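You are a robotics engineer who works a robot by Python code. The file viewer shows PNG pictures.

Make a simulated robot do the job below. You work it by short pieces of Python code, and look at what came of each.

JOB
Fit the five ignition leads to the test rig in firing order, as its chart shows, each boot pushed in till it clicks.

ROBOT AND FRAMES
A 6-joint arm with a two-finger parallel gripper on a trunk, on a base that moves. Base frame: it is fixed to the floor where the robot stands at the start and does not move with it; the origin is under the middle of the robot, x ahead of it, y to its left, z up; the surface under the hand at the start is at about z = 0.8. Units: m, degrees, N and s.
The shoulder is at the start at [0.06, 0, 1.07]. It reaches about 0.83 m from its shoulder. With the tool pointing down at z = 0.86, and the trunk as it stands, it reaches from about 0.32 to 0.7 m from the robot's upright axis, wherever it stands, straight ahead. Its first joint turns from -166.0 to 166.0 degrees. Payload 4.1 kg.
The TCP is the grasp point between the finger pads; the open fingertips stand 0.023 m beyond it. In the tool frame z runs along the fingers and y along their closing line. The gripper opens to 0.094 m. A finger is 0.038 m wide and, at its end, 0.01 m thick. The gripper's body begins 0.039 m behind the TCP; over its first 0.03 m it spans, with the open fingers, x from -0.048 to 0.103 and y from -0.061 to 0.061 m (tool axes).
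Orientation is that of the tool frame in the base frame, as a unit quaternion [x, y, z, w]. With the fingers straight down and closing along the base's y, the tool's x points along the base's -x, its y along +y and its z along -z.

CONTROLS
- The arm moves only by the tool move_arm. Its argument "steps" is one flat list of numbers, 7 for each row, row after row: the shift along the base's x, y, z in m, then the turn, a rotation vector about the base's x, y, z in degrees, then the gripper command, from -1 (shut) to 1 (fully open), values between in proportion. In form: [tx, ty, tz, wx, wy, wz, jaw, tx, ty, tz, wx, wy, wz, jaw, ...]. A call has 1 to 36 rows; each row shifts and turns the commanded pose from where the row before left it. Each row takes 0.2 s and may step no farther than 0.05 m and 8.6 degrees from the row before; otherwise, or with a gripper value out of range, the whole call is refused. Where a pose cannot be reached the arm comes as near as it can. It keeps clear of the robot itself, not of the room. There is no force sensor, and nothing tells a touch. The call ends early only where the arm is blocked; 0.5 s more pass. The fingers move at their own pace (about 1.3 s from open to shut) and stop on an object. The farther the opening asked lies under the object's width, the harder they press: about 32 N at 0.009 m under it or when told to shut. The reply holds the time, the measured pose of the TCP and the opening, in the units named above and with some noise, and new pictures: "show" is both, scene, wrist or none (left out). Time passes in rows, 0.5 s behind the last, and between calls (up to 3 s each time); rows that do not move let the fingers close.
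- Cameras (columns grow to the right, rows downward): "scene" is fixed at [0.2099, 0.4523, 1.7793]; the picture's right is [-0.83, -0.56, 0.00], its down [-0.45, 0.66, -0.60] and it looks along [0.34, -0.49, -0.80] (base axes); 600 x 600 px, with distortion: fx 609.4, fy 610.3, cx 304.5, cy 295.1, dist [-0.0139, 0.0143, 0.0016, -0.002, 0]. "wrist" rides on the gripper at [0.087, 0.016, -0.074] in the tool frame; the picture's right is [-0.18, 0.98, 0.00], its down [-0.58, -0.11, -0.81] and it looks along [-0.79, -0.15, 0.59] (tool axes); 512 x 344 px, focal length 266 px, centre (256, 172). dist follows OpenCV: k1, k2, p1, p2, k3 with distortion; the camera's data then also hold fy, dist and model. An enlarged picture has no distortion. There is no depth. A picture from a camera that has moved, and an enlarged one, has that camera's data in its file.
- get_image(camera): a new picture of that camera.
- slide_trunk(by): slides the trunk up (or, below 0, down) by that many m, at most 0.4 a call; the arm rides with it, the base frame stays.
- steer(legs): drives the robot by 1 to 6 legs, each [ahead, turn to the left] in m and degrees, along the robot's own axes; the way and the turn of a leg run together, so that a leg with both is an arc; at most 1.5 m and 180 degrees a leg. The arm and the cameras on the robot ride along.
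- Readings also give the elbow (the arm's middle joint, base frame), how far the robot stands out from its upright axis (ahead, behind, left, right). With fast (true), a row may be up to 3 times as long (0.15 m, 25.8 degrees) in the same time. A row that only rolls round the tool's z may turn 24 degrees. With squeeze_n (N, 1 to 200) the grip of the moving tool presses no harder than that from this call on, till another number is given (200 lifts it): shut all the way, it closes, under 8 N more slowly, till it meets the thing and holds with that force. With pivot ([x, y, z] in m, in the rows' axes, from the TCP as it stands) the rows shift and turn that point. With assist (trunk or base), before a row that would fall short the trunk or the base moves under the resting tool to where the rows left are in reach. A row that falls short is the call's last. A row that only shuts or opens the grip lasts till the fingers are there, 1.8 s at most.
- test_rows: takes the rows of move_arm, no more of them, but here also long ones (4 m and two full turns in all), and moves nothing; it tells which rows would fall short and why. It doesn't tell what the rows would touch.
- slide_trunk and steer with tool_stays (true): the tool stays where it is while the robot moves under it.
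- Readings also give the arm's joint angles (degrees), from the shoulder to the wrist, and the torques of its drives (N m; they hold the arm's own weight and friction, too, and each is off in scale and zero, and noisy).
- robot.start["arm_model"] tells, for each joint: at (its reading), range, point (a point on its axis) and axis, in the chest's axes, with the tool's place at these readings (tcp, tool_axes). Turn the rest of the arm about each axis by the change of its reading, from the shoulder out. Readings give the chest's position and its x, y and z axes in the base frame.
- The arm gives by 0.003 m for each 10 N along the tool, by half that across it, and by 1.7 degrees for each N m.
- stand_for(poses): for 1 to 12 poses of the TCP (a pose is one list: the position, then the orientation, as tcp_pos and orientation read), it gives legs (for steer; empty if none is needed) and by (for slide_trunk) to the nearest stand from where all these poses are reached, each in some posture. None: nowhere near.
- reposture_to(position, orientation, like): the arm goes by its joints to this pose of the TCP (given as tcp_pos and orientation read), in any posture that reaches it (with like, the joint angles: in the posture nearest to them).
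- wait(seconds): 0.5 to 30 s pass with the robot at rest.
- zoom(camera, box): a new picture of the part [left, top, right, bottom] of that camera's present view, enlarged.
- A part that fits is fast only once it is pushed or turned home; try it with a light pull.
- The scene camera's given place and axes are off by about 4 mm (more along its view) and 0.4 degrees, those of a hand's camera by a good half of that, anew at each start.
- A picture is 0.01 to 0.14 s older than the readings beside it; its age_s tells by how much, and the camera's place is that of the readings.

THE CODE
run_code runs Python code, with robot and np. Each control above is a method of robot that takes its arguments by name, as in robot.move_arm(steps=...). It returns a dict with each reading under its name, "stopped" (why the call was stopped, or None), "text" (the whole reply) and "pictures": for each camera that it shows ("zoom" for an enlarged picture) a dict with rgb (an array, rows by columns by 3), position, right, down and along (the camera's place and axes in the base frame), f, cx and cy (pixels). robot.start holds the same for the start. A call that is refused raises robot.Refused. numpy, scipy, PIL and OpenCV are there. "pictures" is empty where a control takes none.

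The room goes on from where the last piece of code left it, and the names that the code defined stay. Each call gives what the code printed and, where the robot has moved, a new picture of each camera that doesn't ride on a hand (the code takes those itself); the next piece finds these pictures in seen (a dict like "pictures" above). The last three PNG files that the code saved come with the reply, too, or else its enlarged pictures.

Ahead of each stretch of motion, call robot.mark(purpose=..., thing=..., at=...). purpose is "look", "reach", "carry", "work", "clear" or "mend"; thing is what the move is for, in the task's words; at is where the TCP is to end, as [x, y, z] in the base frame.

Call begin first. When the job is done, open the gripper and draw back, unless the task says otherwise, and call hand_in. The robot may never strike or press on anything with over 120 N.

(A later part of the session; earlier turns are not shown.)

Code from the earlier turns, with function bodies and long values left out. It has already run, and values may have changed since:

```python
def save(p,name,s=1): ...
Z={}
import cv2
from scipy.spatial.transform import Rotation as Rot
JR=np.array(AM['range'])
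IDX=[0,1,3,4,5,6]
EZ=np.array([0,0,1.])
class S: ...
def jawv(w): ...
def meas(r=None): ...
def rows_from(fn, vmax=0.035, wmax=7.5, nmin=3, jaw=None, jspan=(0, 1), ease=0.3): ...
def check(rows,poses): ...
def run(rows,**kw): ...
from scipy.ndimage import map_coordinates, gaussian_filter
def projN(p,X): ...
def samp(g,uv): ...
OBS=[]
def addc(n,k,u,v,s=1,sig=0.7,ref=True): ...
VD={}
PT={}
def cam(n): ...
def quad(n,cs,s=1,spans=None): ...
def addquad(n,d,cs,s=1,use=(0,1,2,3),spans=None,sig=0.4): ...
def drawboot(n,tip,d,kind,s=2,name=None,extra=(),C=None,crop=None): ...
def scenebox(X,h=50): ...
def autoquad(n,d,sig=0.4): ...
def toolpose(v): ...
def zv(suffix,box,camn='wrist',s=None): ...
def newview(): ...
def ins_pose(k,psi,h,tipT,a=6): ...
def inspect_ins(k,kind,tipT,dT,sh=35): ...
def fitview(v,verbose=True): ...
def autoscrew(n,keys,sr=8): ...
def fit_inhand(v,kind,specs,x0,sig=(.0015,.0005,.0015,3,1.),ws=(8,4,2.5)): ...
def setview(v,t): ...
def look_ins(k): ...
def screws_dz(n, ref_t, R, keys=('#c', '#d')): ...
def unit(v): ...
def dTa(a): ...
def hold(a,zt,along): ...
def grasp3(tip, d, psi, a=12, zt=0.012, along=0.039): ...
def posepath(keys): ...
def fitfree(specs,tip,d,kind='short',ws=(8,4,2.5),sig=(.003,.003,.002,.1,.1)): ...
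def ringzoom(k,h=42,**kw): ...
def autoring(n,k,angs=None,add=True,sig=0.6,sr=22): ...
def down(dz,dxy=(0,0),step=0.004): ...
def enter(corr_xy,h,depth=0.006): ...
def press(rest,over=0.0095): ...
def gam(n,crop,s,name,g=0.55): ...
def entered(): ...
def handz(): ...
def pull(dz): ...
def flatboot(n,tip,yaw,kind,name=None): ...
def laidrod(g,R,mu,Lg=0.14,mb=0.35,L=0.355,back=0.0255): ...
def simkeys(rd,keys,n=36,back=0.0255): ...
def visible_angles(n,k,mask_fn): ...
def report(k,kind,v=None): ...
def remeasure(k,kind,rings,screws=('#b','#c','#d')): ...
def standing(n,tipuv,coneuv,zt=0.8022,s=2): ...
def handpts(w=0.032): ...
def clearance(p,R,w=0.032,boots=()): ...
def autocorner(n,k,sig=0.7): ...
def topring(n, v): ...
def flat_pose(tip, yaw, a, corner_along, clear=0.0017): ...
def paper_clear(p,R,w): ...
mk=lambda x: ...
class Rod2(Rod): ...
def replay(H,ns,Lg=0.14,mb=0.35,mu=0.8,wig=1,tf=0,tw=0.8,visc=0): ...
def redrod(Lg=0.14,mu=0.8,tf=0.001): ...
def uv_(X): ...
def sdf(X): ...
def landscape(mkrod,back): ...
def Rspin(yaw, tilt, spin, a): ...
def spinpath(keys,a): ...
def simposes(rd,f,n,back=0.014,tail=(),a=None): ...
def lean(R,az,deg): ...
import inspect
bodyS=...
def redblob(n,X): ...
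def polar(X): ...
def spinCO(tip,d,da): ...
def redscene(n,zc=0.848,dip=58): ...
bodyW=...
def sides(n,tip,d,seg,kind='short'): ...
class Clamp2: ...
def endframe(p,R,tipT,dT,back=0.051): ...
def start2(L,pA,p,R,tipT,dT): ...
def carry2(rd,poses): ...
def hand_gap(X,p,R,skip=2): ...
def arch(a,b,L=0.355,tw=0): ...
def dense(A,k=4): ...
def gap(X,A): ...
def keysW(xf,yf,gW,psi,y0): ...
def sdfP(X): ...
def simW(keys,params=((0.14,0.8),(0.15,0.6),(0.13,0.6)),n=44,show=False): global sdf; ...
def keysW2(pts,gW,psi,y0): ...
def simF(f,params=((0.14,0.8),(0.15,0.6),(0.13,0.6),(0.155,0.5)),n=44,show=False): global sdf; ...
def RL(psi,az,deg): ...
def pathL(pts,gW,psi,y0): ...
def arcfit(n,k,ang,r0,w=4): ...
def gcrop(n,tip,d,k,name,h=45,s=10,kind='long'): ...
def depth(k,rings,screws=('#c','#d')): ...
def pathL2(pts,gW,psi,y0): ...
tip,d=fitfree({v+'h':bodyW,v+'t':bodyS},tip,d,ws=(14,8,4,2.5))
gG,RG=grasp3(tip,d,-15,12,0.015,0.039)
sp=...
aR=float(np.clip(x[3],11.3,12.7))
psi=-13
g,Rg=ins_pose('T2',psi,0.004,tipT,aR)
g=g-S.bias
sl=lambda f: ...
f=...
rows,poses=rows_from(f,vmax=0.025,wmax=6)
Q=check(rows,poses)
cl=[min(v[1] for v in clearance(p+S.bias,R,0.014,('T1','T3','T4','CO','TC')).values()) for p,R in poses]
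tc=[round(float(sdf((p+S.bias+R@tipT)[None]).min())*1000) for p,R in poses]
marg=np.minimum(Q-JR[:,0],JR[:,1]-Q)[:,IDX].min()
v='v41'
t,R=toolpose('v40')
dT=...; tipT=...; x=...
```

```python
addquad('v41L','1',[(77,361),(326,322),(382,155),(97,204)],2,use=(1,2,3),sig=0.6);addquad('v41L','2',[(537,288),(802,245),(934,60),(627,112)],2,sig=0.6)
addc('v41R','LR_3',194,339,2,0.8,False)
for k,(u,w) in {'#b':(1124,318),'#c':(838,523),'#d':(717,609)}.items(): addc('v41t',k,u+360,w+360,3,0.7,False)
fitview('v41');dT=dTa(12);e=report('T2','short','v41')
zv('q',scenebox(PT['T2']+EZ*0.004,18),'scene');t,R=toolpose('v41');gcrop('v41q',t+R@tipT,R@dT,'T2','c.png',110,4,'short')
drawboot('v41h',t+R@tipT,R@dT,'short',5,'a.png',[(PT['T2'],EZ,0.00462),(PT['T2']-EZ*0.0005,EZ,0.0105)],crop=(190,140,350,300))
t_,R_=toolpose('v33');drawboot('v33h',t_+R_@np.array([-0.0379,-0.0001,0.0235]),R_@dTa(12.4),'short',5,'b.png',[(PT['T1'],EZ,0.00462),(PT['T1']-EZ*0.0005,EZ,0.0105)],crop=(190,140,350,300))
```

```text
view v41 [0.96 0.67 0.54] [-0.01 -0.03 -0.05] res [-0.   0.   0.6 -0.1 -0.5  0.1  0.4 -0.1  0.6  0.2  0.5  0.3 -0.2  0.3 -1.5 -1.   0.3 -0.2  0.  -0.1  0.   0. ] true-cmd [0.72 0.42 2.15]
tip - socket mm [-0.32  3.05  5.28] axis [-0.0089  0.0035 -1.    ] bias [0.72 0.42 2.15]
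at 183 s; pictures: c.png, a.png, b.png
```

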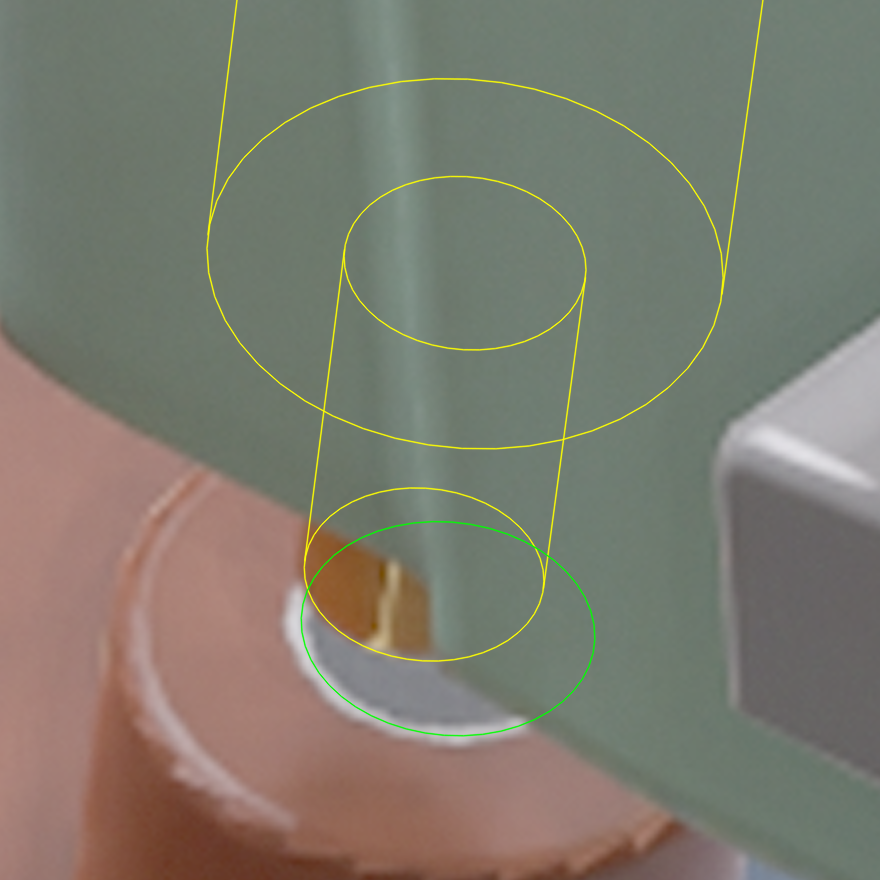

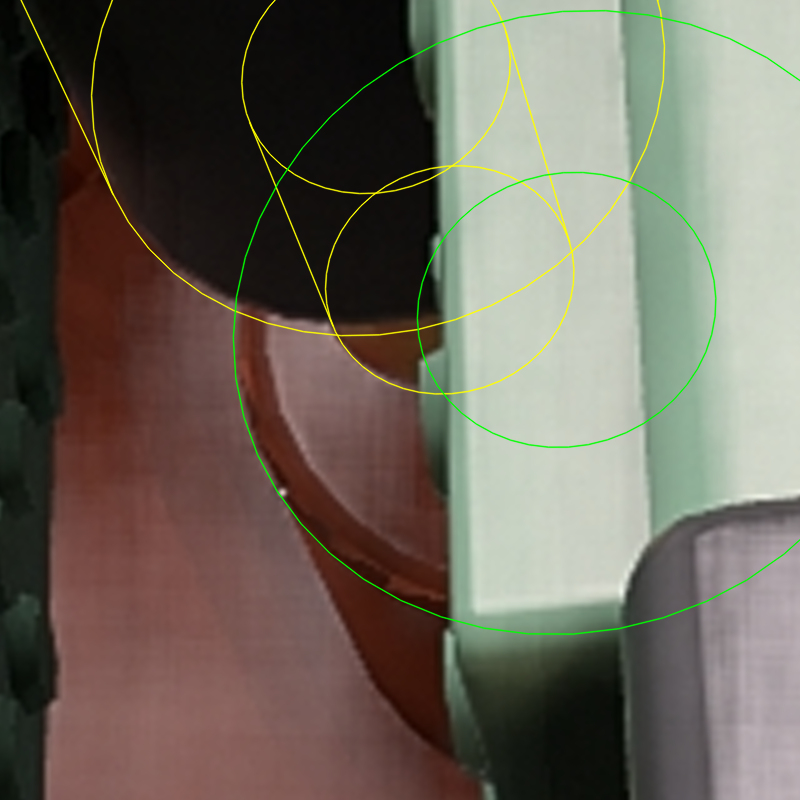

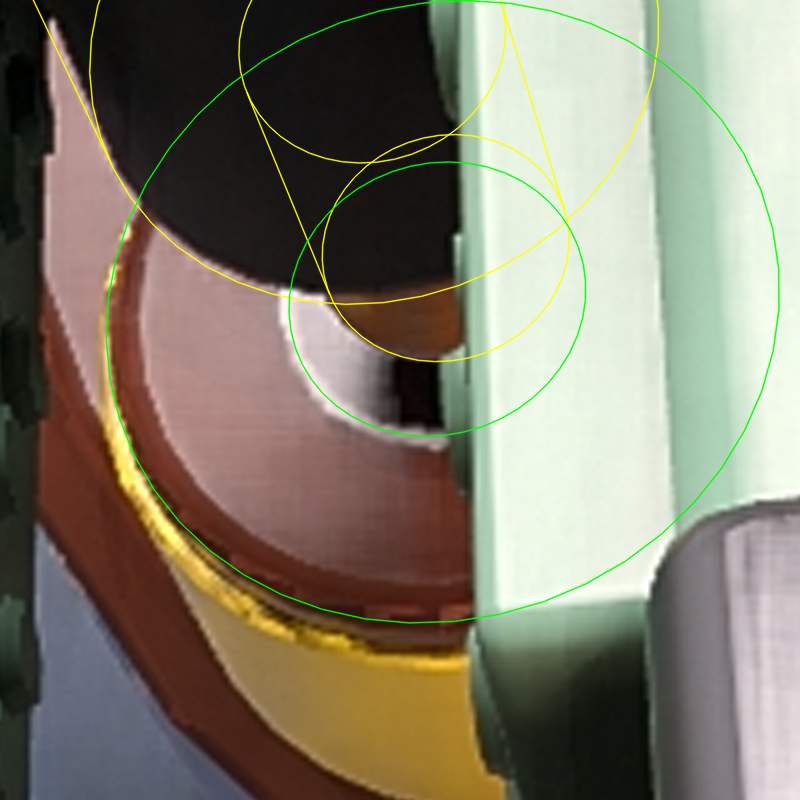

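```python
S.bias=toolpose('v41')[0]-S.p
robot.mark(purpose='work',thing='short boot of the ignition lead into tower 2',at=[float(x) for x in S.p+[-e[0],-e[1],-e[2]-0.0138]])
r=run([[-e[0]*0.6,-e[1]*0.6,-0.0008,0,0,0,-1],[-e[0]*0.4,-e[1]*0.4-0.0001,-0.002,0,0,0,-1]]);rfree=r
v=newview();zv('L',[320,90,460,183]);zv('h',[200,120,320,205]);zv('t',scenebox(PT['T2']+EZ*0.02),'scene')
autoquad(v+'L','2',0.6);autoscrew(v+'t',['#b','#c','#d']);fitview(v);e=report('T2','short')
zv('q',scenebox(PT['T2']+EZ*0.004,18),'scene');t,R=toolpose(v);gcrop(v+'q',t+R@tipT,R@dT,'T2','b.png',110,4,'short')
```

```text
t 184.1 tcp [ 0.5484 -0.3129  0.9439] err mm [0.4 1.3 1.2] rot [ 0.01 -0.2   0.09] w 0.0139 q [40.6, 43.8, 0.0, 110.5, 146.5, 55.2, 14.3] chest [-0.0003, 0.0005, 1.0697]
v42 tool [ 0.5478 -0.3134  0.9447] cam-cmd [-2.2  0.5  2.8] [ 0.09 -0.2   0.07]
quad v42L 2 [[2.6, -4.2], [3.9, -5.1], [-2.1, 3.5], [-1.4, 3.6]]
#b 2.28 -1.25 -3.0 [498.2727 224.9142]
#c 2.03 -1.25 -3.25 [403.4155 292.9641]
#d 2.31 -2.75 -3.25 [361.8298 321.6651]
view v42 [0.06 0.74 1.71] [ 0.06  0.08 -0.09] res [-2.7  9.3 -6.4 10.7  2.8 -1.8  3.5 -1.8  0.6  0.2  0.3  0.4  1.6  0.3] true-cmd [-0.06  1.48  3.68]
tip - socket mm [-0.82  1.05  3.99] axis [-0.0099  0.0054 -0.9999] bias [-0.06  1.48  3.68]
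at 184 s; pictures: scene, a.png, b.png
```

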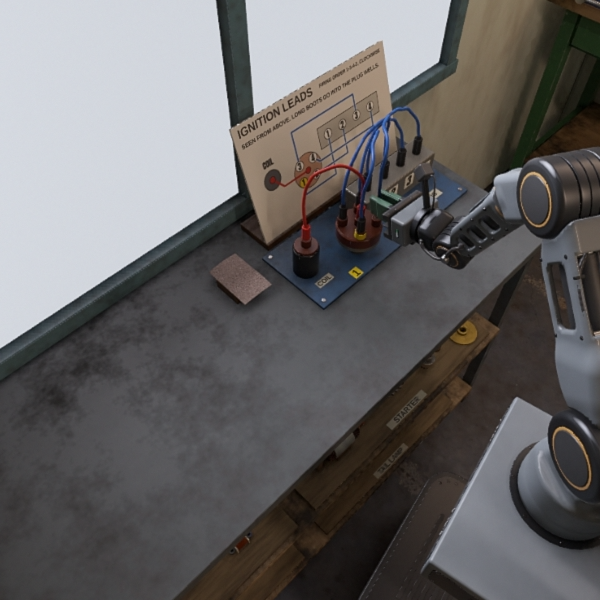

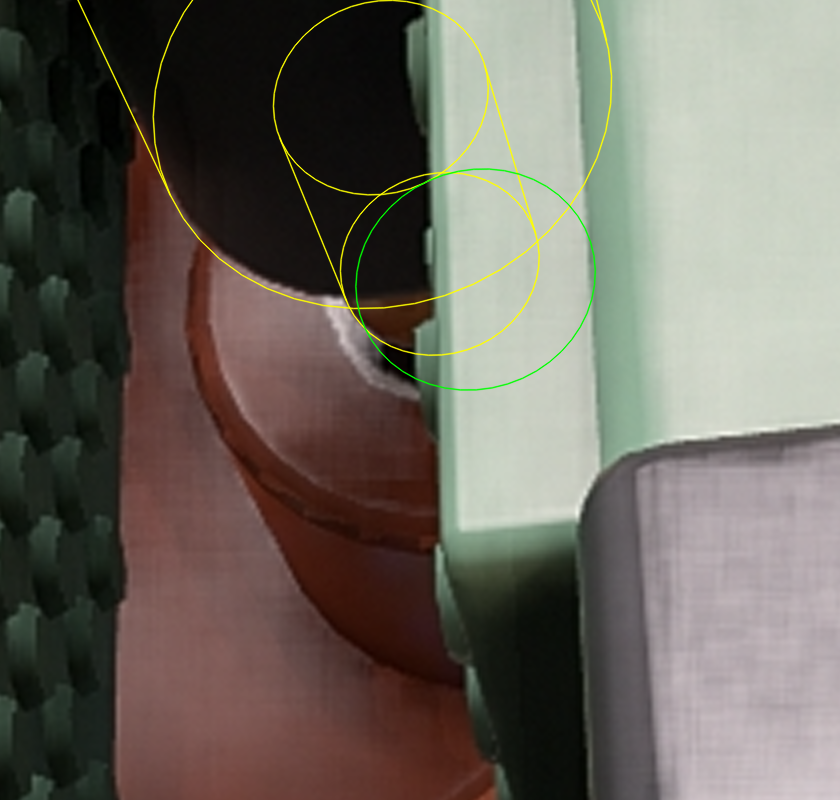

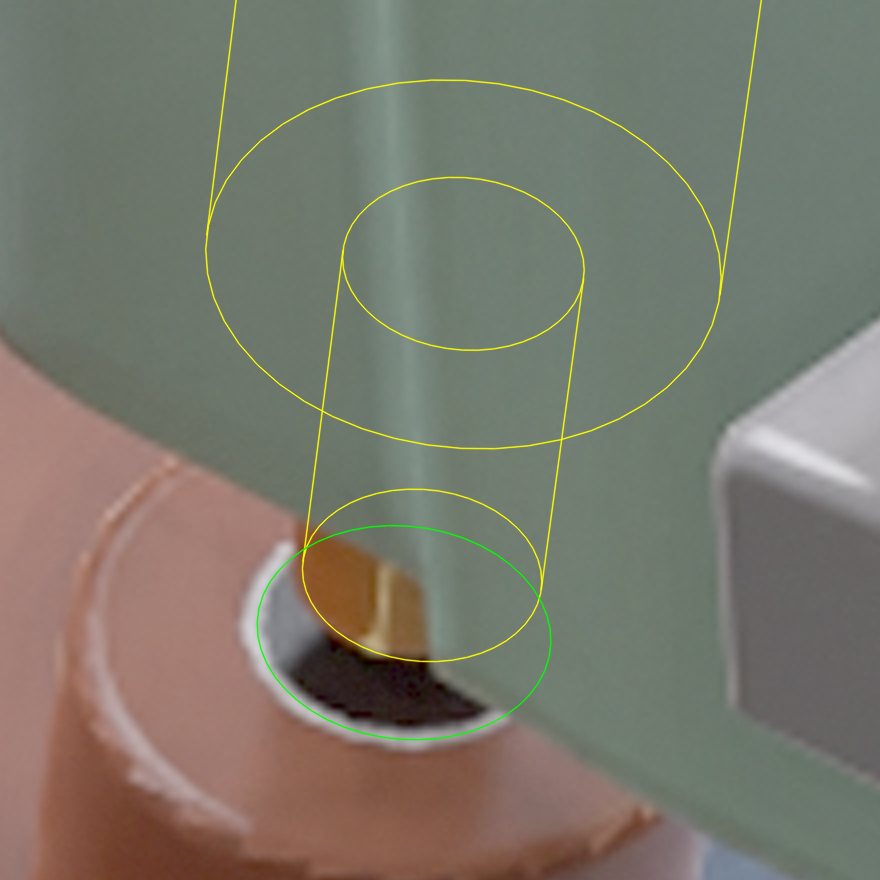

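```python
OBS[:]=[o for o in OBS if o[0]!='v42L'];VD.pop('v42',None)
g1=Z['v41L']['rgb'].astype(np.float32).mean(2);g2=Z['v42L']['rgb'].astype(np.float32).mean(2)
def shifted(cs):
    cs=np.array(cs)/2;lo=(cs.min(0)-6).astype(int);hi=(cs.max(0)+6).astype(int);m=cv2.matchTemplate(g2,g1[lo[1]:hi[1],lo[0]:hi[0]],cv2.TM_CCOEFF_NORMED);yy,xx=np.unravel_index(m.argmax(),m.shape);print(m.max(),xx-lo[0],yy-lo[1]);return cs+[xx-lo[0],yy-lo[1]]
addquad('v42L','1',shifted([(77,361),(326,322),(382,155),(97,204)]),1,use=(1,2,3),sig=0.6);addquad('v42L','2',shifted([(537,288),(802,245),(934,60),(627,112)]),1,sig=0.6)
fitview('v42');e=report('T2','short');t,R=toolpose('v42');gcrop('v42q',t+R@tipT,R@dT,'T2','b.png',110,4,'short')
```

```text
0.97032875 -11 -1
0.97051597 -9 -1
view v42 [ 0.55 -0.21  0.71] [-0.    0.04 -0.07] res [ 0.2  0.2  0.1  0.4  1.5  0.4 -0.2 -0.2  0.2  0.  -0.5  0.  -0.1 -0.2  0.5  0.1  0.3  0.5  0.   0.3] true-cmd [0.43 0.53 2.68]
tip - socket mm [-0.29  0.05  3.  ] axis [-0.0092  0.0043 -0.9999] bias [0.43 0.53 2.68]
at 184 s; pictures: a.png, b.png
```

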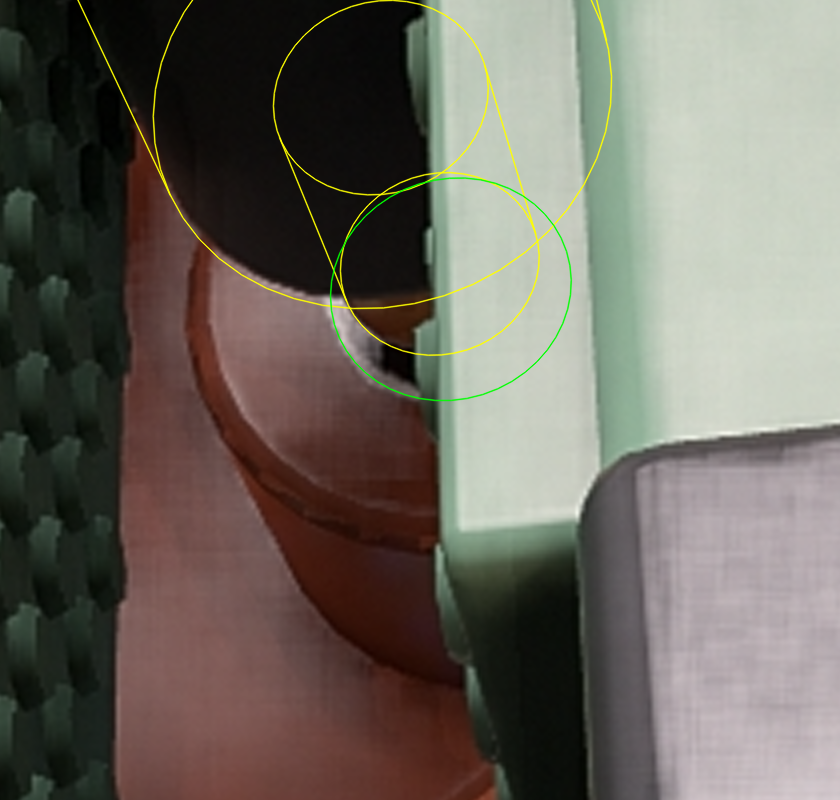

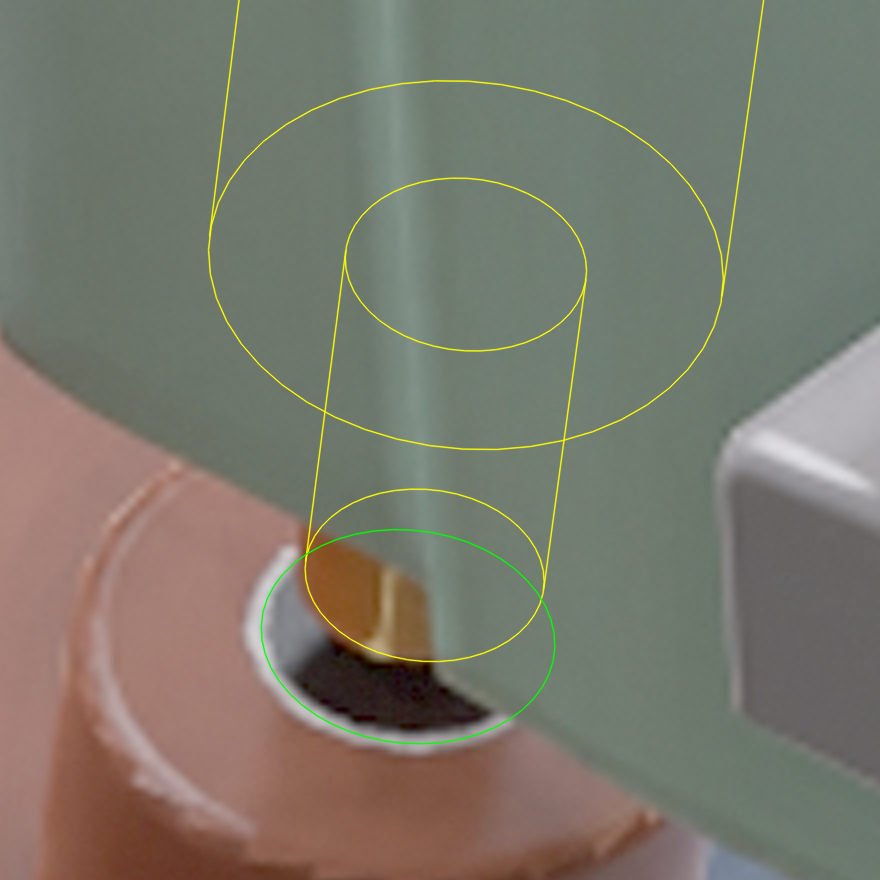

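```python
S.bias=toolpose('v42')[0]-S.p
ok=enter(np.array([0.0002,-0.00005]),e[2],0.006)
if ok:
    press(0.0138-0.006,0.0075)
print(ok,handz(),'expected',PT['T2'][2]-0.0138-(S.R@tipT)[2]);look_ins('T2')
```

```text
t 185.1 tcp [ 0.5492 -0.3134  0.9352] err mm [1.  0.8 1.5] rot [ 0.04 -0.62  0.  ] w 0.0139 q [40.8, 45.3, 0.0, 110.0, 146.7, 56.4, 13.8] chest [-0.0003, 0.0007, 1.0698]
entered? F [-2.6 -0.1 -3.1] lag mm -1.2
t 186.2 tcp [ 0.5465 -0.312   0.9279] err mm [-2.   2.2  9.5] rot [-0.3  -1.39 -0.06] w 0.0139 q [40.7, 47.2, 0.0, 109.2, 147.3, 58.2, 12.8] chest [-0.0011, 0.0012, 1.0696]
pressed F [  7.8  -6.  -28.9] lag mm 6.8 over 7.5
True 0.9307624691766416 expected 0.9286280531146998
at 186 s; pictures: scene, c.png, b.png
```

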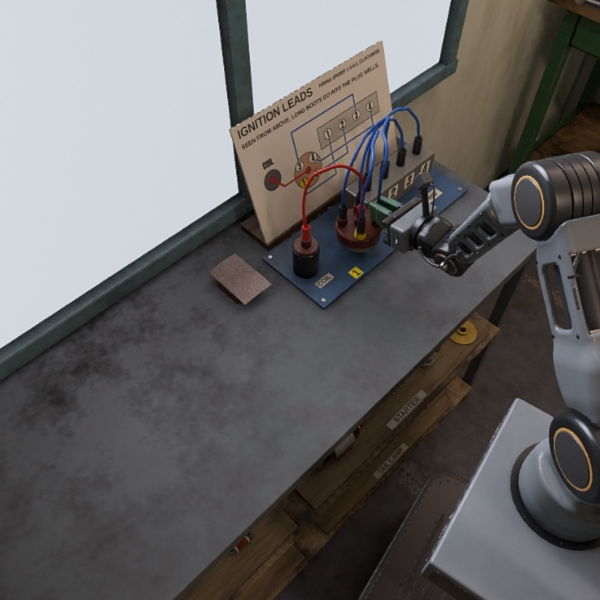

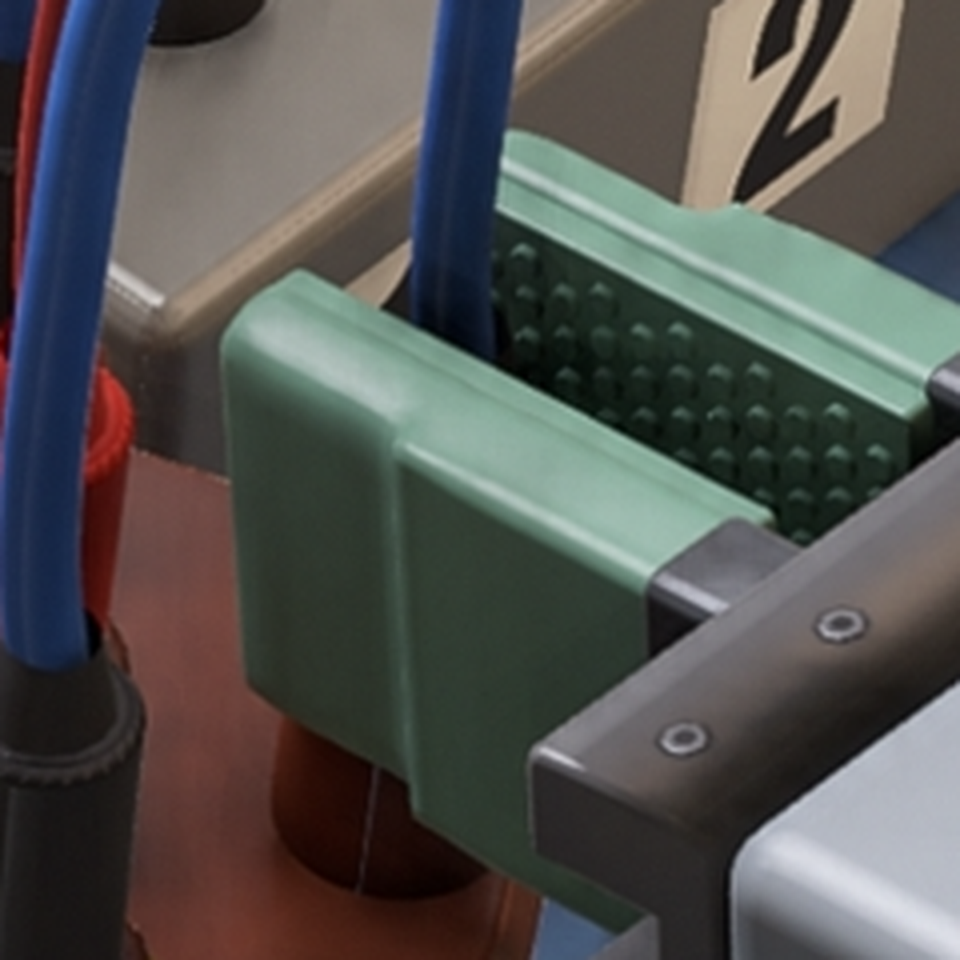

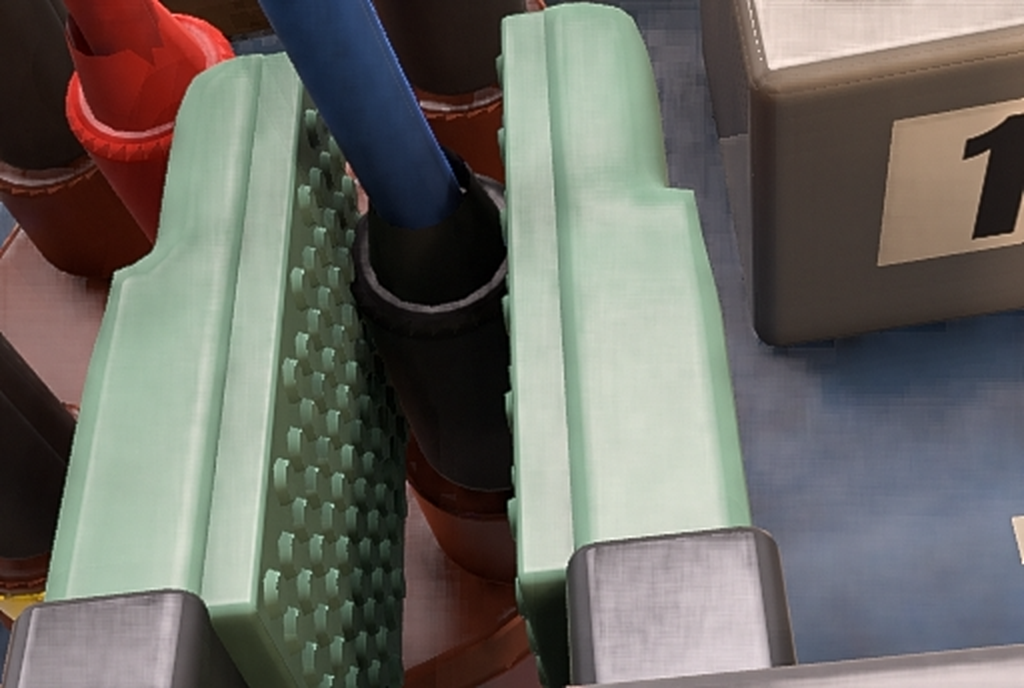

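```python
def depthL(k):
    global g2
    v=newview();setview(v,S.p*[1,1,0]+[0.0,0.0003,meas()[0][2]+0.0005]);n=zv('L',[325,75,475,175],s=2);zv('t',scenebox(PT[k]+EZ*0.02),'scene',2)
    for dd_,use in (('1',(1,2,3)),('2',(0,1,2,3))):
        X=np.array([PT.get('L%s_%d'%(dd_,i),PT['L1_3']-EZ*0.0342) for i in range(4)]);cs=projN(cam(n),X)
        g=gaussian_filter(Z[n]['rgb'].astype(float)[...,0],1.0);best=[]
        E=np.vstack([cs[i]+np.outer(np.linspace(.1,.9,12),cs[(i+1)%4]-cs[i]) for i in range(4)]);c=cs.mean(0);In=E+(c-E)/np.linalg.norm(c-E,axis=1)[:,None]*3;Out=2*E-In
        for du in range(-16,17):
            for dv in range(-16,17): best.append(((samp(g,In+[du,dv])-samp(g,Out+[du,dv])).mean(),du,dv))
        sc,du,dv=max(best);addquad(n,dd_,cs+[du,dv],1,use=use,sig=0.6)
    fitview(v,False);autoscrew(v+'t',['#b','#c','#d']);fitview(v);t,R=toolpose(v);print('tip-socket',((t+R@tipT-PT[k])*1000).round(2))
depthL('T2')
```

```text
v43 tool [ 0.5473 -0.313   0.9252] cam-cmd [-2.5  0.9  9.7] [-0.22 -1.37  0.15]
#b 2.42 -0.5 -0.75 [493.6544 266.6712]
#c 2.36 -0.25 -1.0 [400.1919 334.7225]
#d 2.47 -1.25 -0.5 [359.6026 363.9176]
view v43 [-0.58  0.22  0.41] [-0.01  0.04 -0.03] res [-0.   0.   0.2  0.1 -0.8  0.4  0.4 -0.2  0.7 -0.1  0.1  0.  -0.5  0.3  0.1  0.4 -0.1  0.6  0.8  0.1] true-cmd [-0.58  0.52 10.39]
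tip-socket [  0.05  -0.2  -13.3 ]
at 186 s; pictures: v43L.png, v43t.png
```

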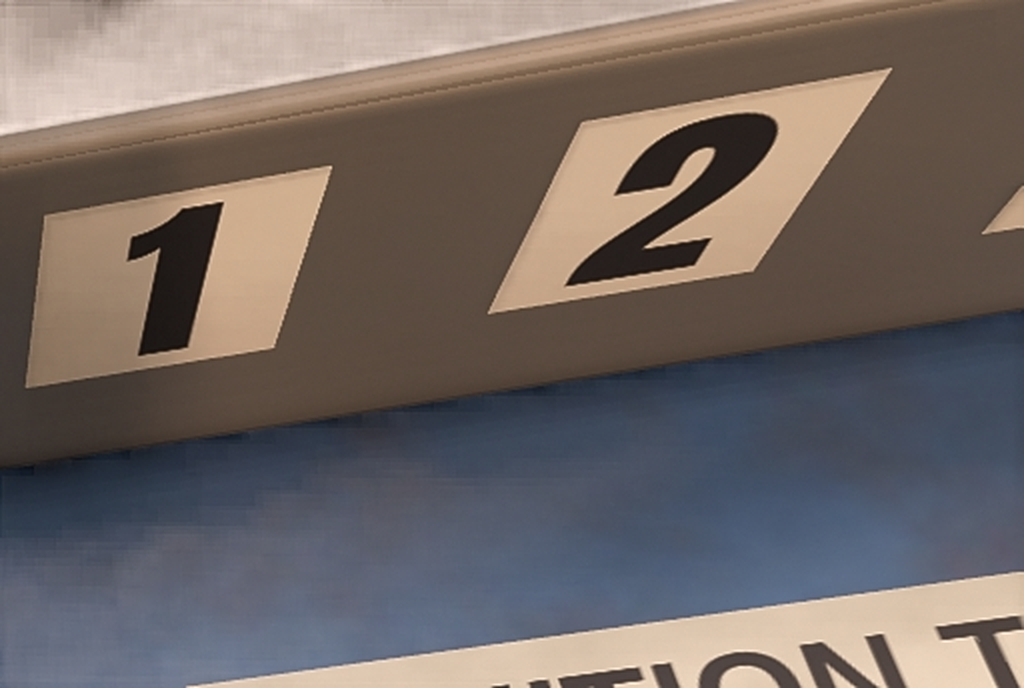

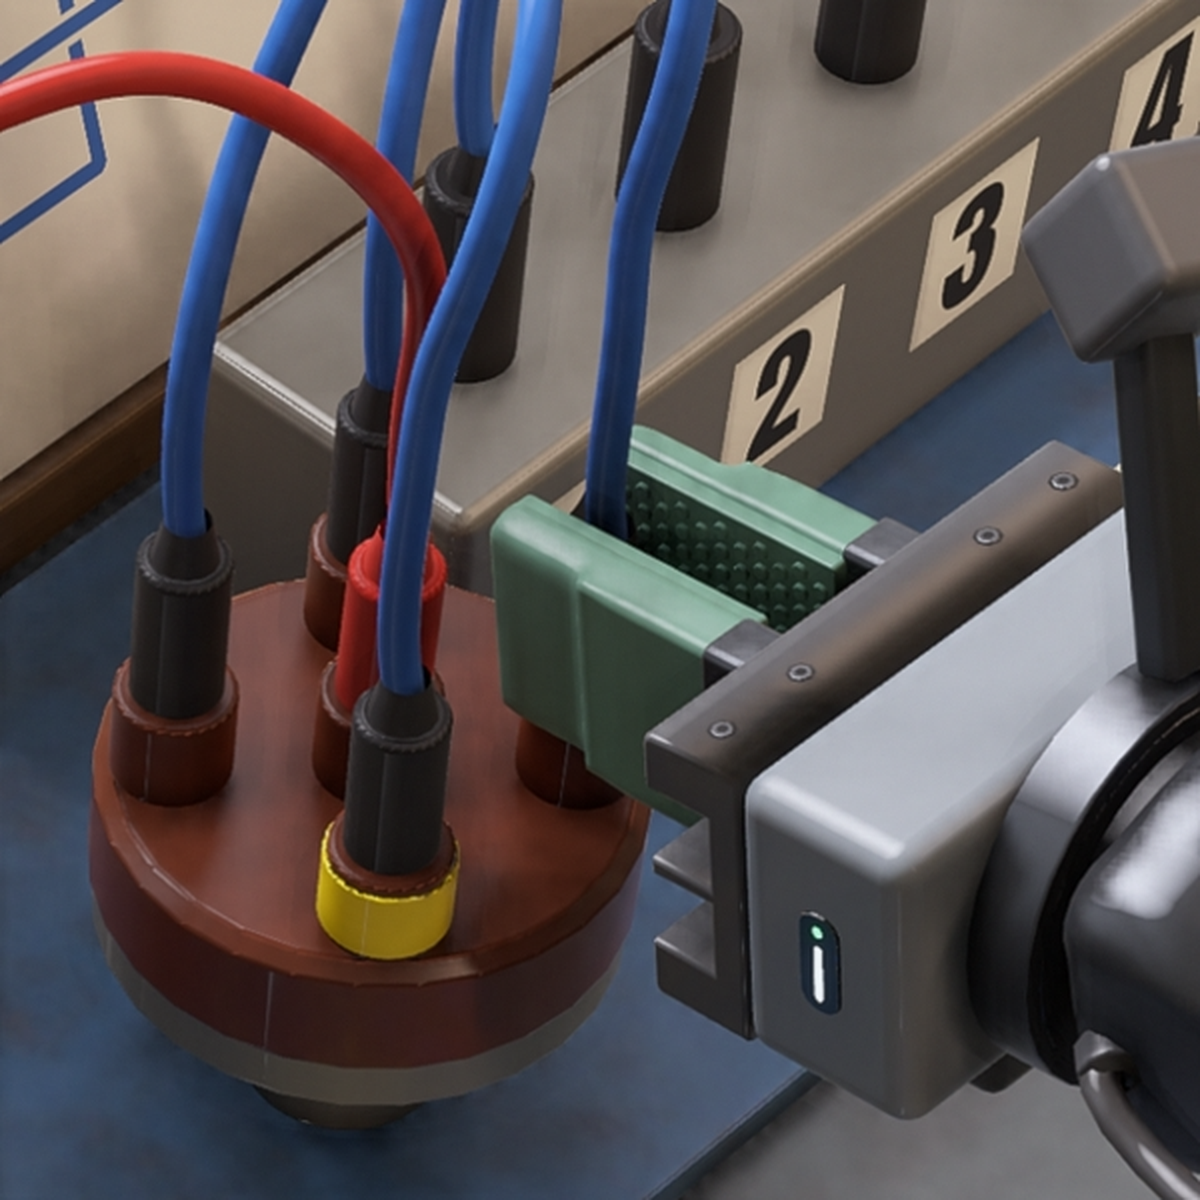

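```python
robot.mark(purpose='work',thing='light pull on the boot in tower 2',at=[float(x) for x in S.p+[0,0,0.0125]])
pull(0.0125);depthL('T2');look_ins('T2')
```

```text
t 187.0 tcp [ 0.5481 -0.3133  0.9282] err mm [-0.1  0.9 -2.7] rot [0.2  0.03 0.06] w 0.0139 q [40.7, 46.1, 0.0, 109.7, 146.9, 56.3, 13.5] chest [0.0009, -0.0013, 1.0689]
pull F [-2.9  1.6 10.5]
v44 tool [ 0.5478 -0.3139  0.9304] cam-cmd [-2.1 -0.7 -2.5] [0.23 0.1  0.02]
#b 2.37 0.5 -0.25 [490.9249 260.4981]
#c 2.05 1.0 -0.5 [397.4178 328.0798]
#d 1.92 -1.0 -0.5 [355.6999 356.5784]
view v44 [0.49 0.07 0.72] [ 0.01 -0.01 -0.01] res [ 0.  -0.6  0.2  0.1 -0.3 -0.1 -0.  -0.3  0.2 -0.1  0.3  0.4 -0.5  0.5 -0.4  0.  -0.9  0.3  1.1  0.3] true-cmd [ 0.49  0.37 -1.5 ]
tip-socket [ -0.22  -0.04 -13.04]
at 187 s; pictures: scene, v44t.png, c.png, b.png
```

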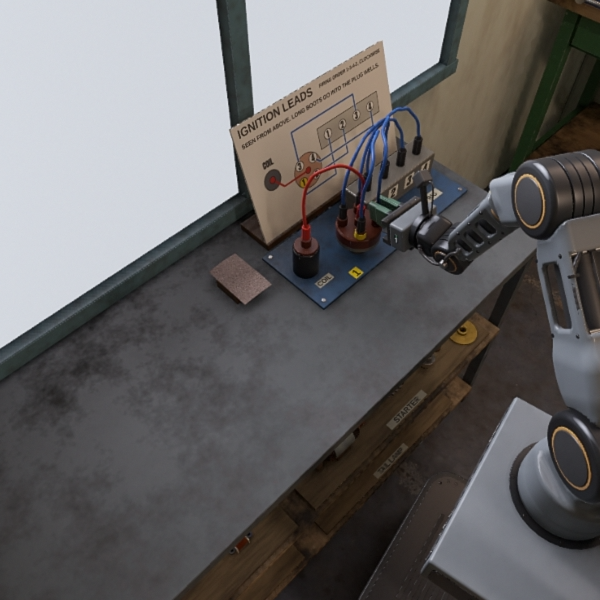

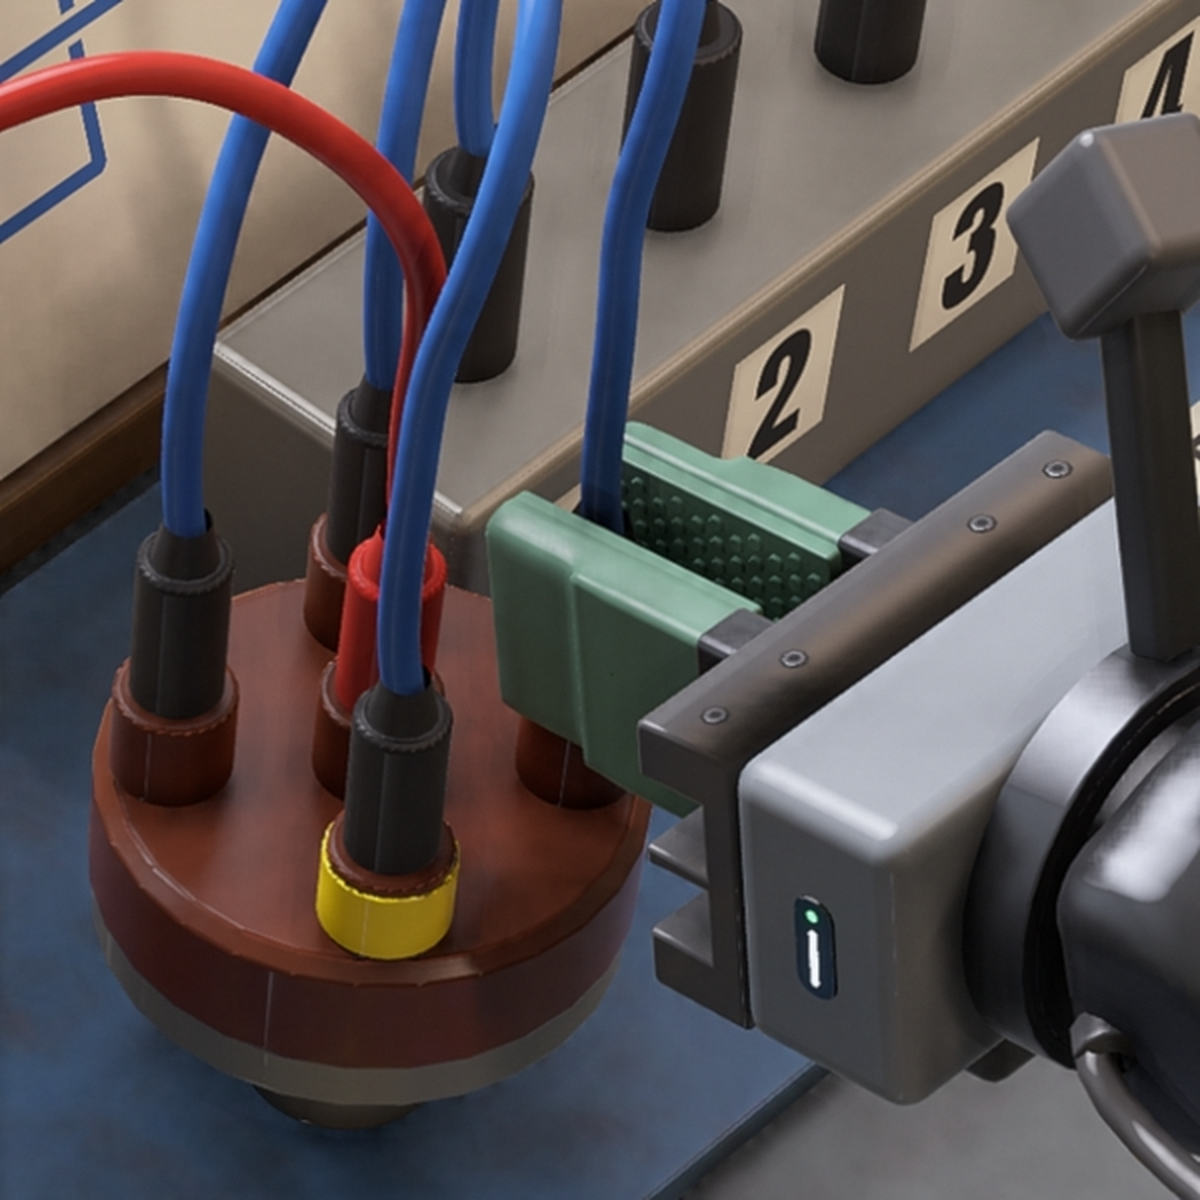

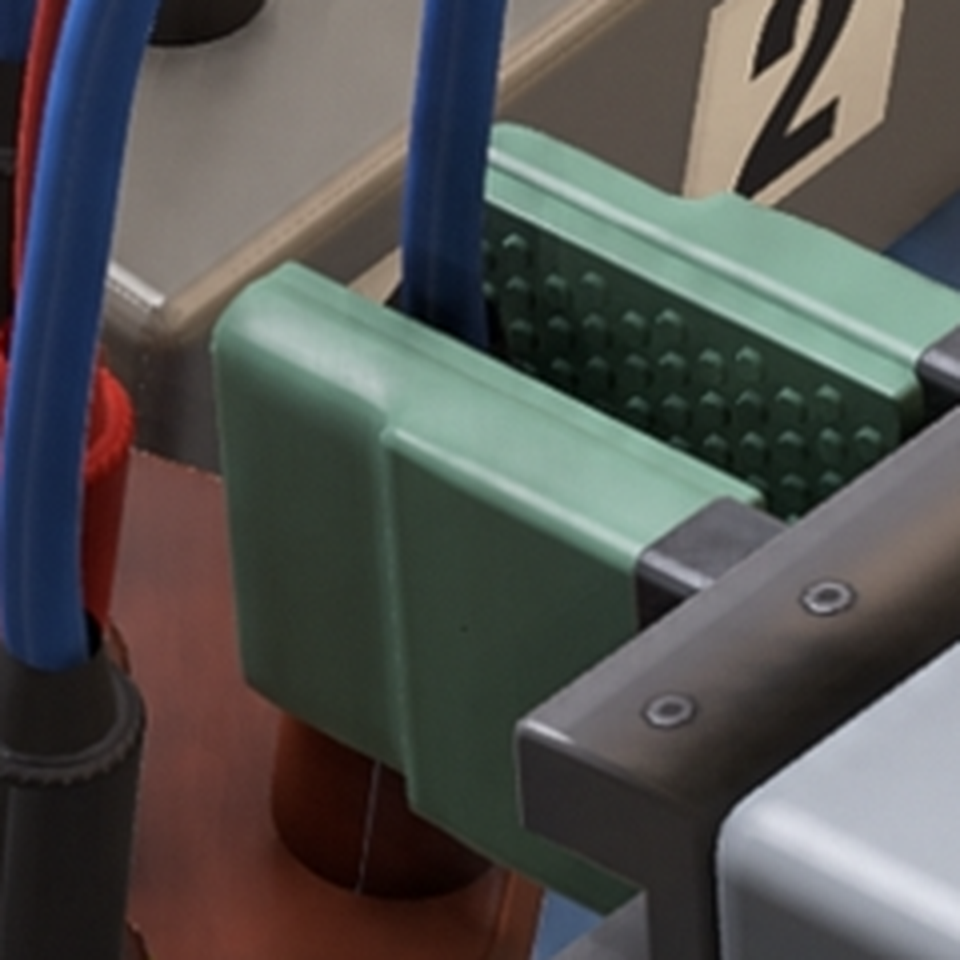

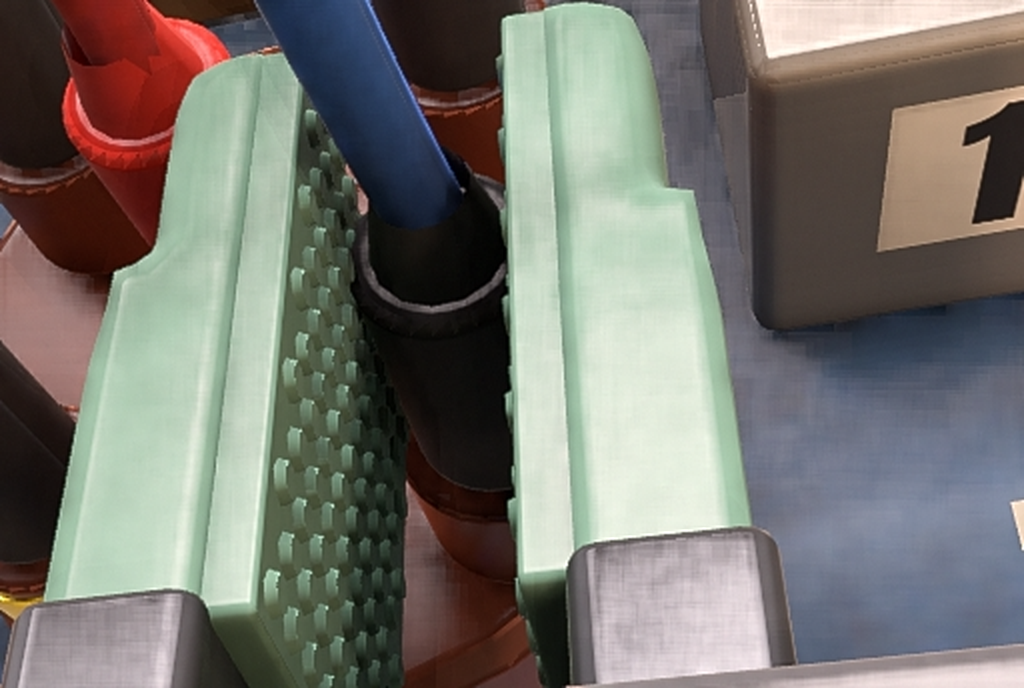

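```python
p0=S.p+[0,0,-0.003];z_=S.R[:,2].copy();pe=p0-z_*0.125+[0,0,0.015]
p_,j_=S.p.copy(),S.jaw;S.p=p0;S.jaw=jawv(0.024)
rows,poses=rows_from(posepath([(p0-z_*0.04,S.R),(pe,S.R)]),vmax=0.025,jaw=1.0,jspan=(0.45,1));S.p,S.jaw=p_,j_;Q=check(rows,poses)
cl=[min(v[1] for v in clearance(p+S.bias*[1,1,0.5],R,(w[6]+1)/2*0.094,('T1','T3','T4','TC')).values()) for (p,R),w in zip(poses,rows)];print(cl)
marg=np.minimum(Q-JR[:,0],JR[:,1]-Q)[:,IDX].min()
if marg>3 and min(cl)>3:
    robot.mark(purpose='clear',thing='ignition leads on the test rig',at=[float(x) for x in pe])
    run([[0,0,-0.003,0,0,0,jawv(0.024)],[0,0,0,0,0,0,jawv(0.024)]])
    r=run(list(rows)+[[0,0,0,0,0,0,1]]);v=newview();save(Z[v],'c.png',2);zv('s',[290,95,450,255],'scene',2);zv('w',[130,0,430,200],s=2)
```

```text
rows 8 end q [ 51.  30.   0. 133. 138.  65.  11.] margins [113.  72.  14.  17.  50. 159.] maxstep 4.0 ikerr 0.0
[5.7, 12.2, 31.3, 49.7, 68.7, 89.2, 103.7, 108.5]
t 187.8 tcp [ 0.5487 -0.3151  0.9299] err mm [ 0.5 -0.9  2. ] rot [-0.17 -0.18 -0.05] w 0.0237 q [40.8, 46.2, 0.0, 109.4, 146.9, 56.4, 13.3] chest [0.0005, -0.0012, 1.0694]
t 189.7 tcp [ 0.4298 -0.287   0.97  ] err mm [ 0.4 -0.2 -0.4] rot [-0.24 -0.17  0.04] w 0.0939 q [50.9, 30.2, 0.0, 133.2, 138.2, 64.6, 11.1] chest [0.0004, -0.0011, 1.0693]
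v45 tool [ 0.4293 -0.2869  0.9713] cam-cmd [-1.6 -1.1 -0.1] [-0.11 -0.05  0.26]
at 190 s; pictures: scene, c.png, v45s.png, v45w.png
```

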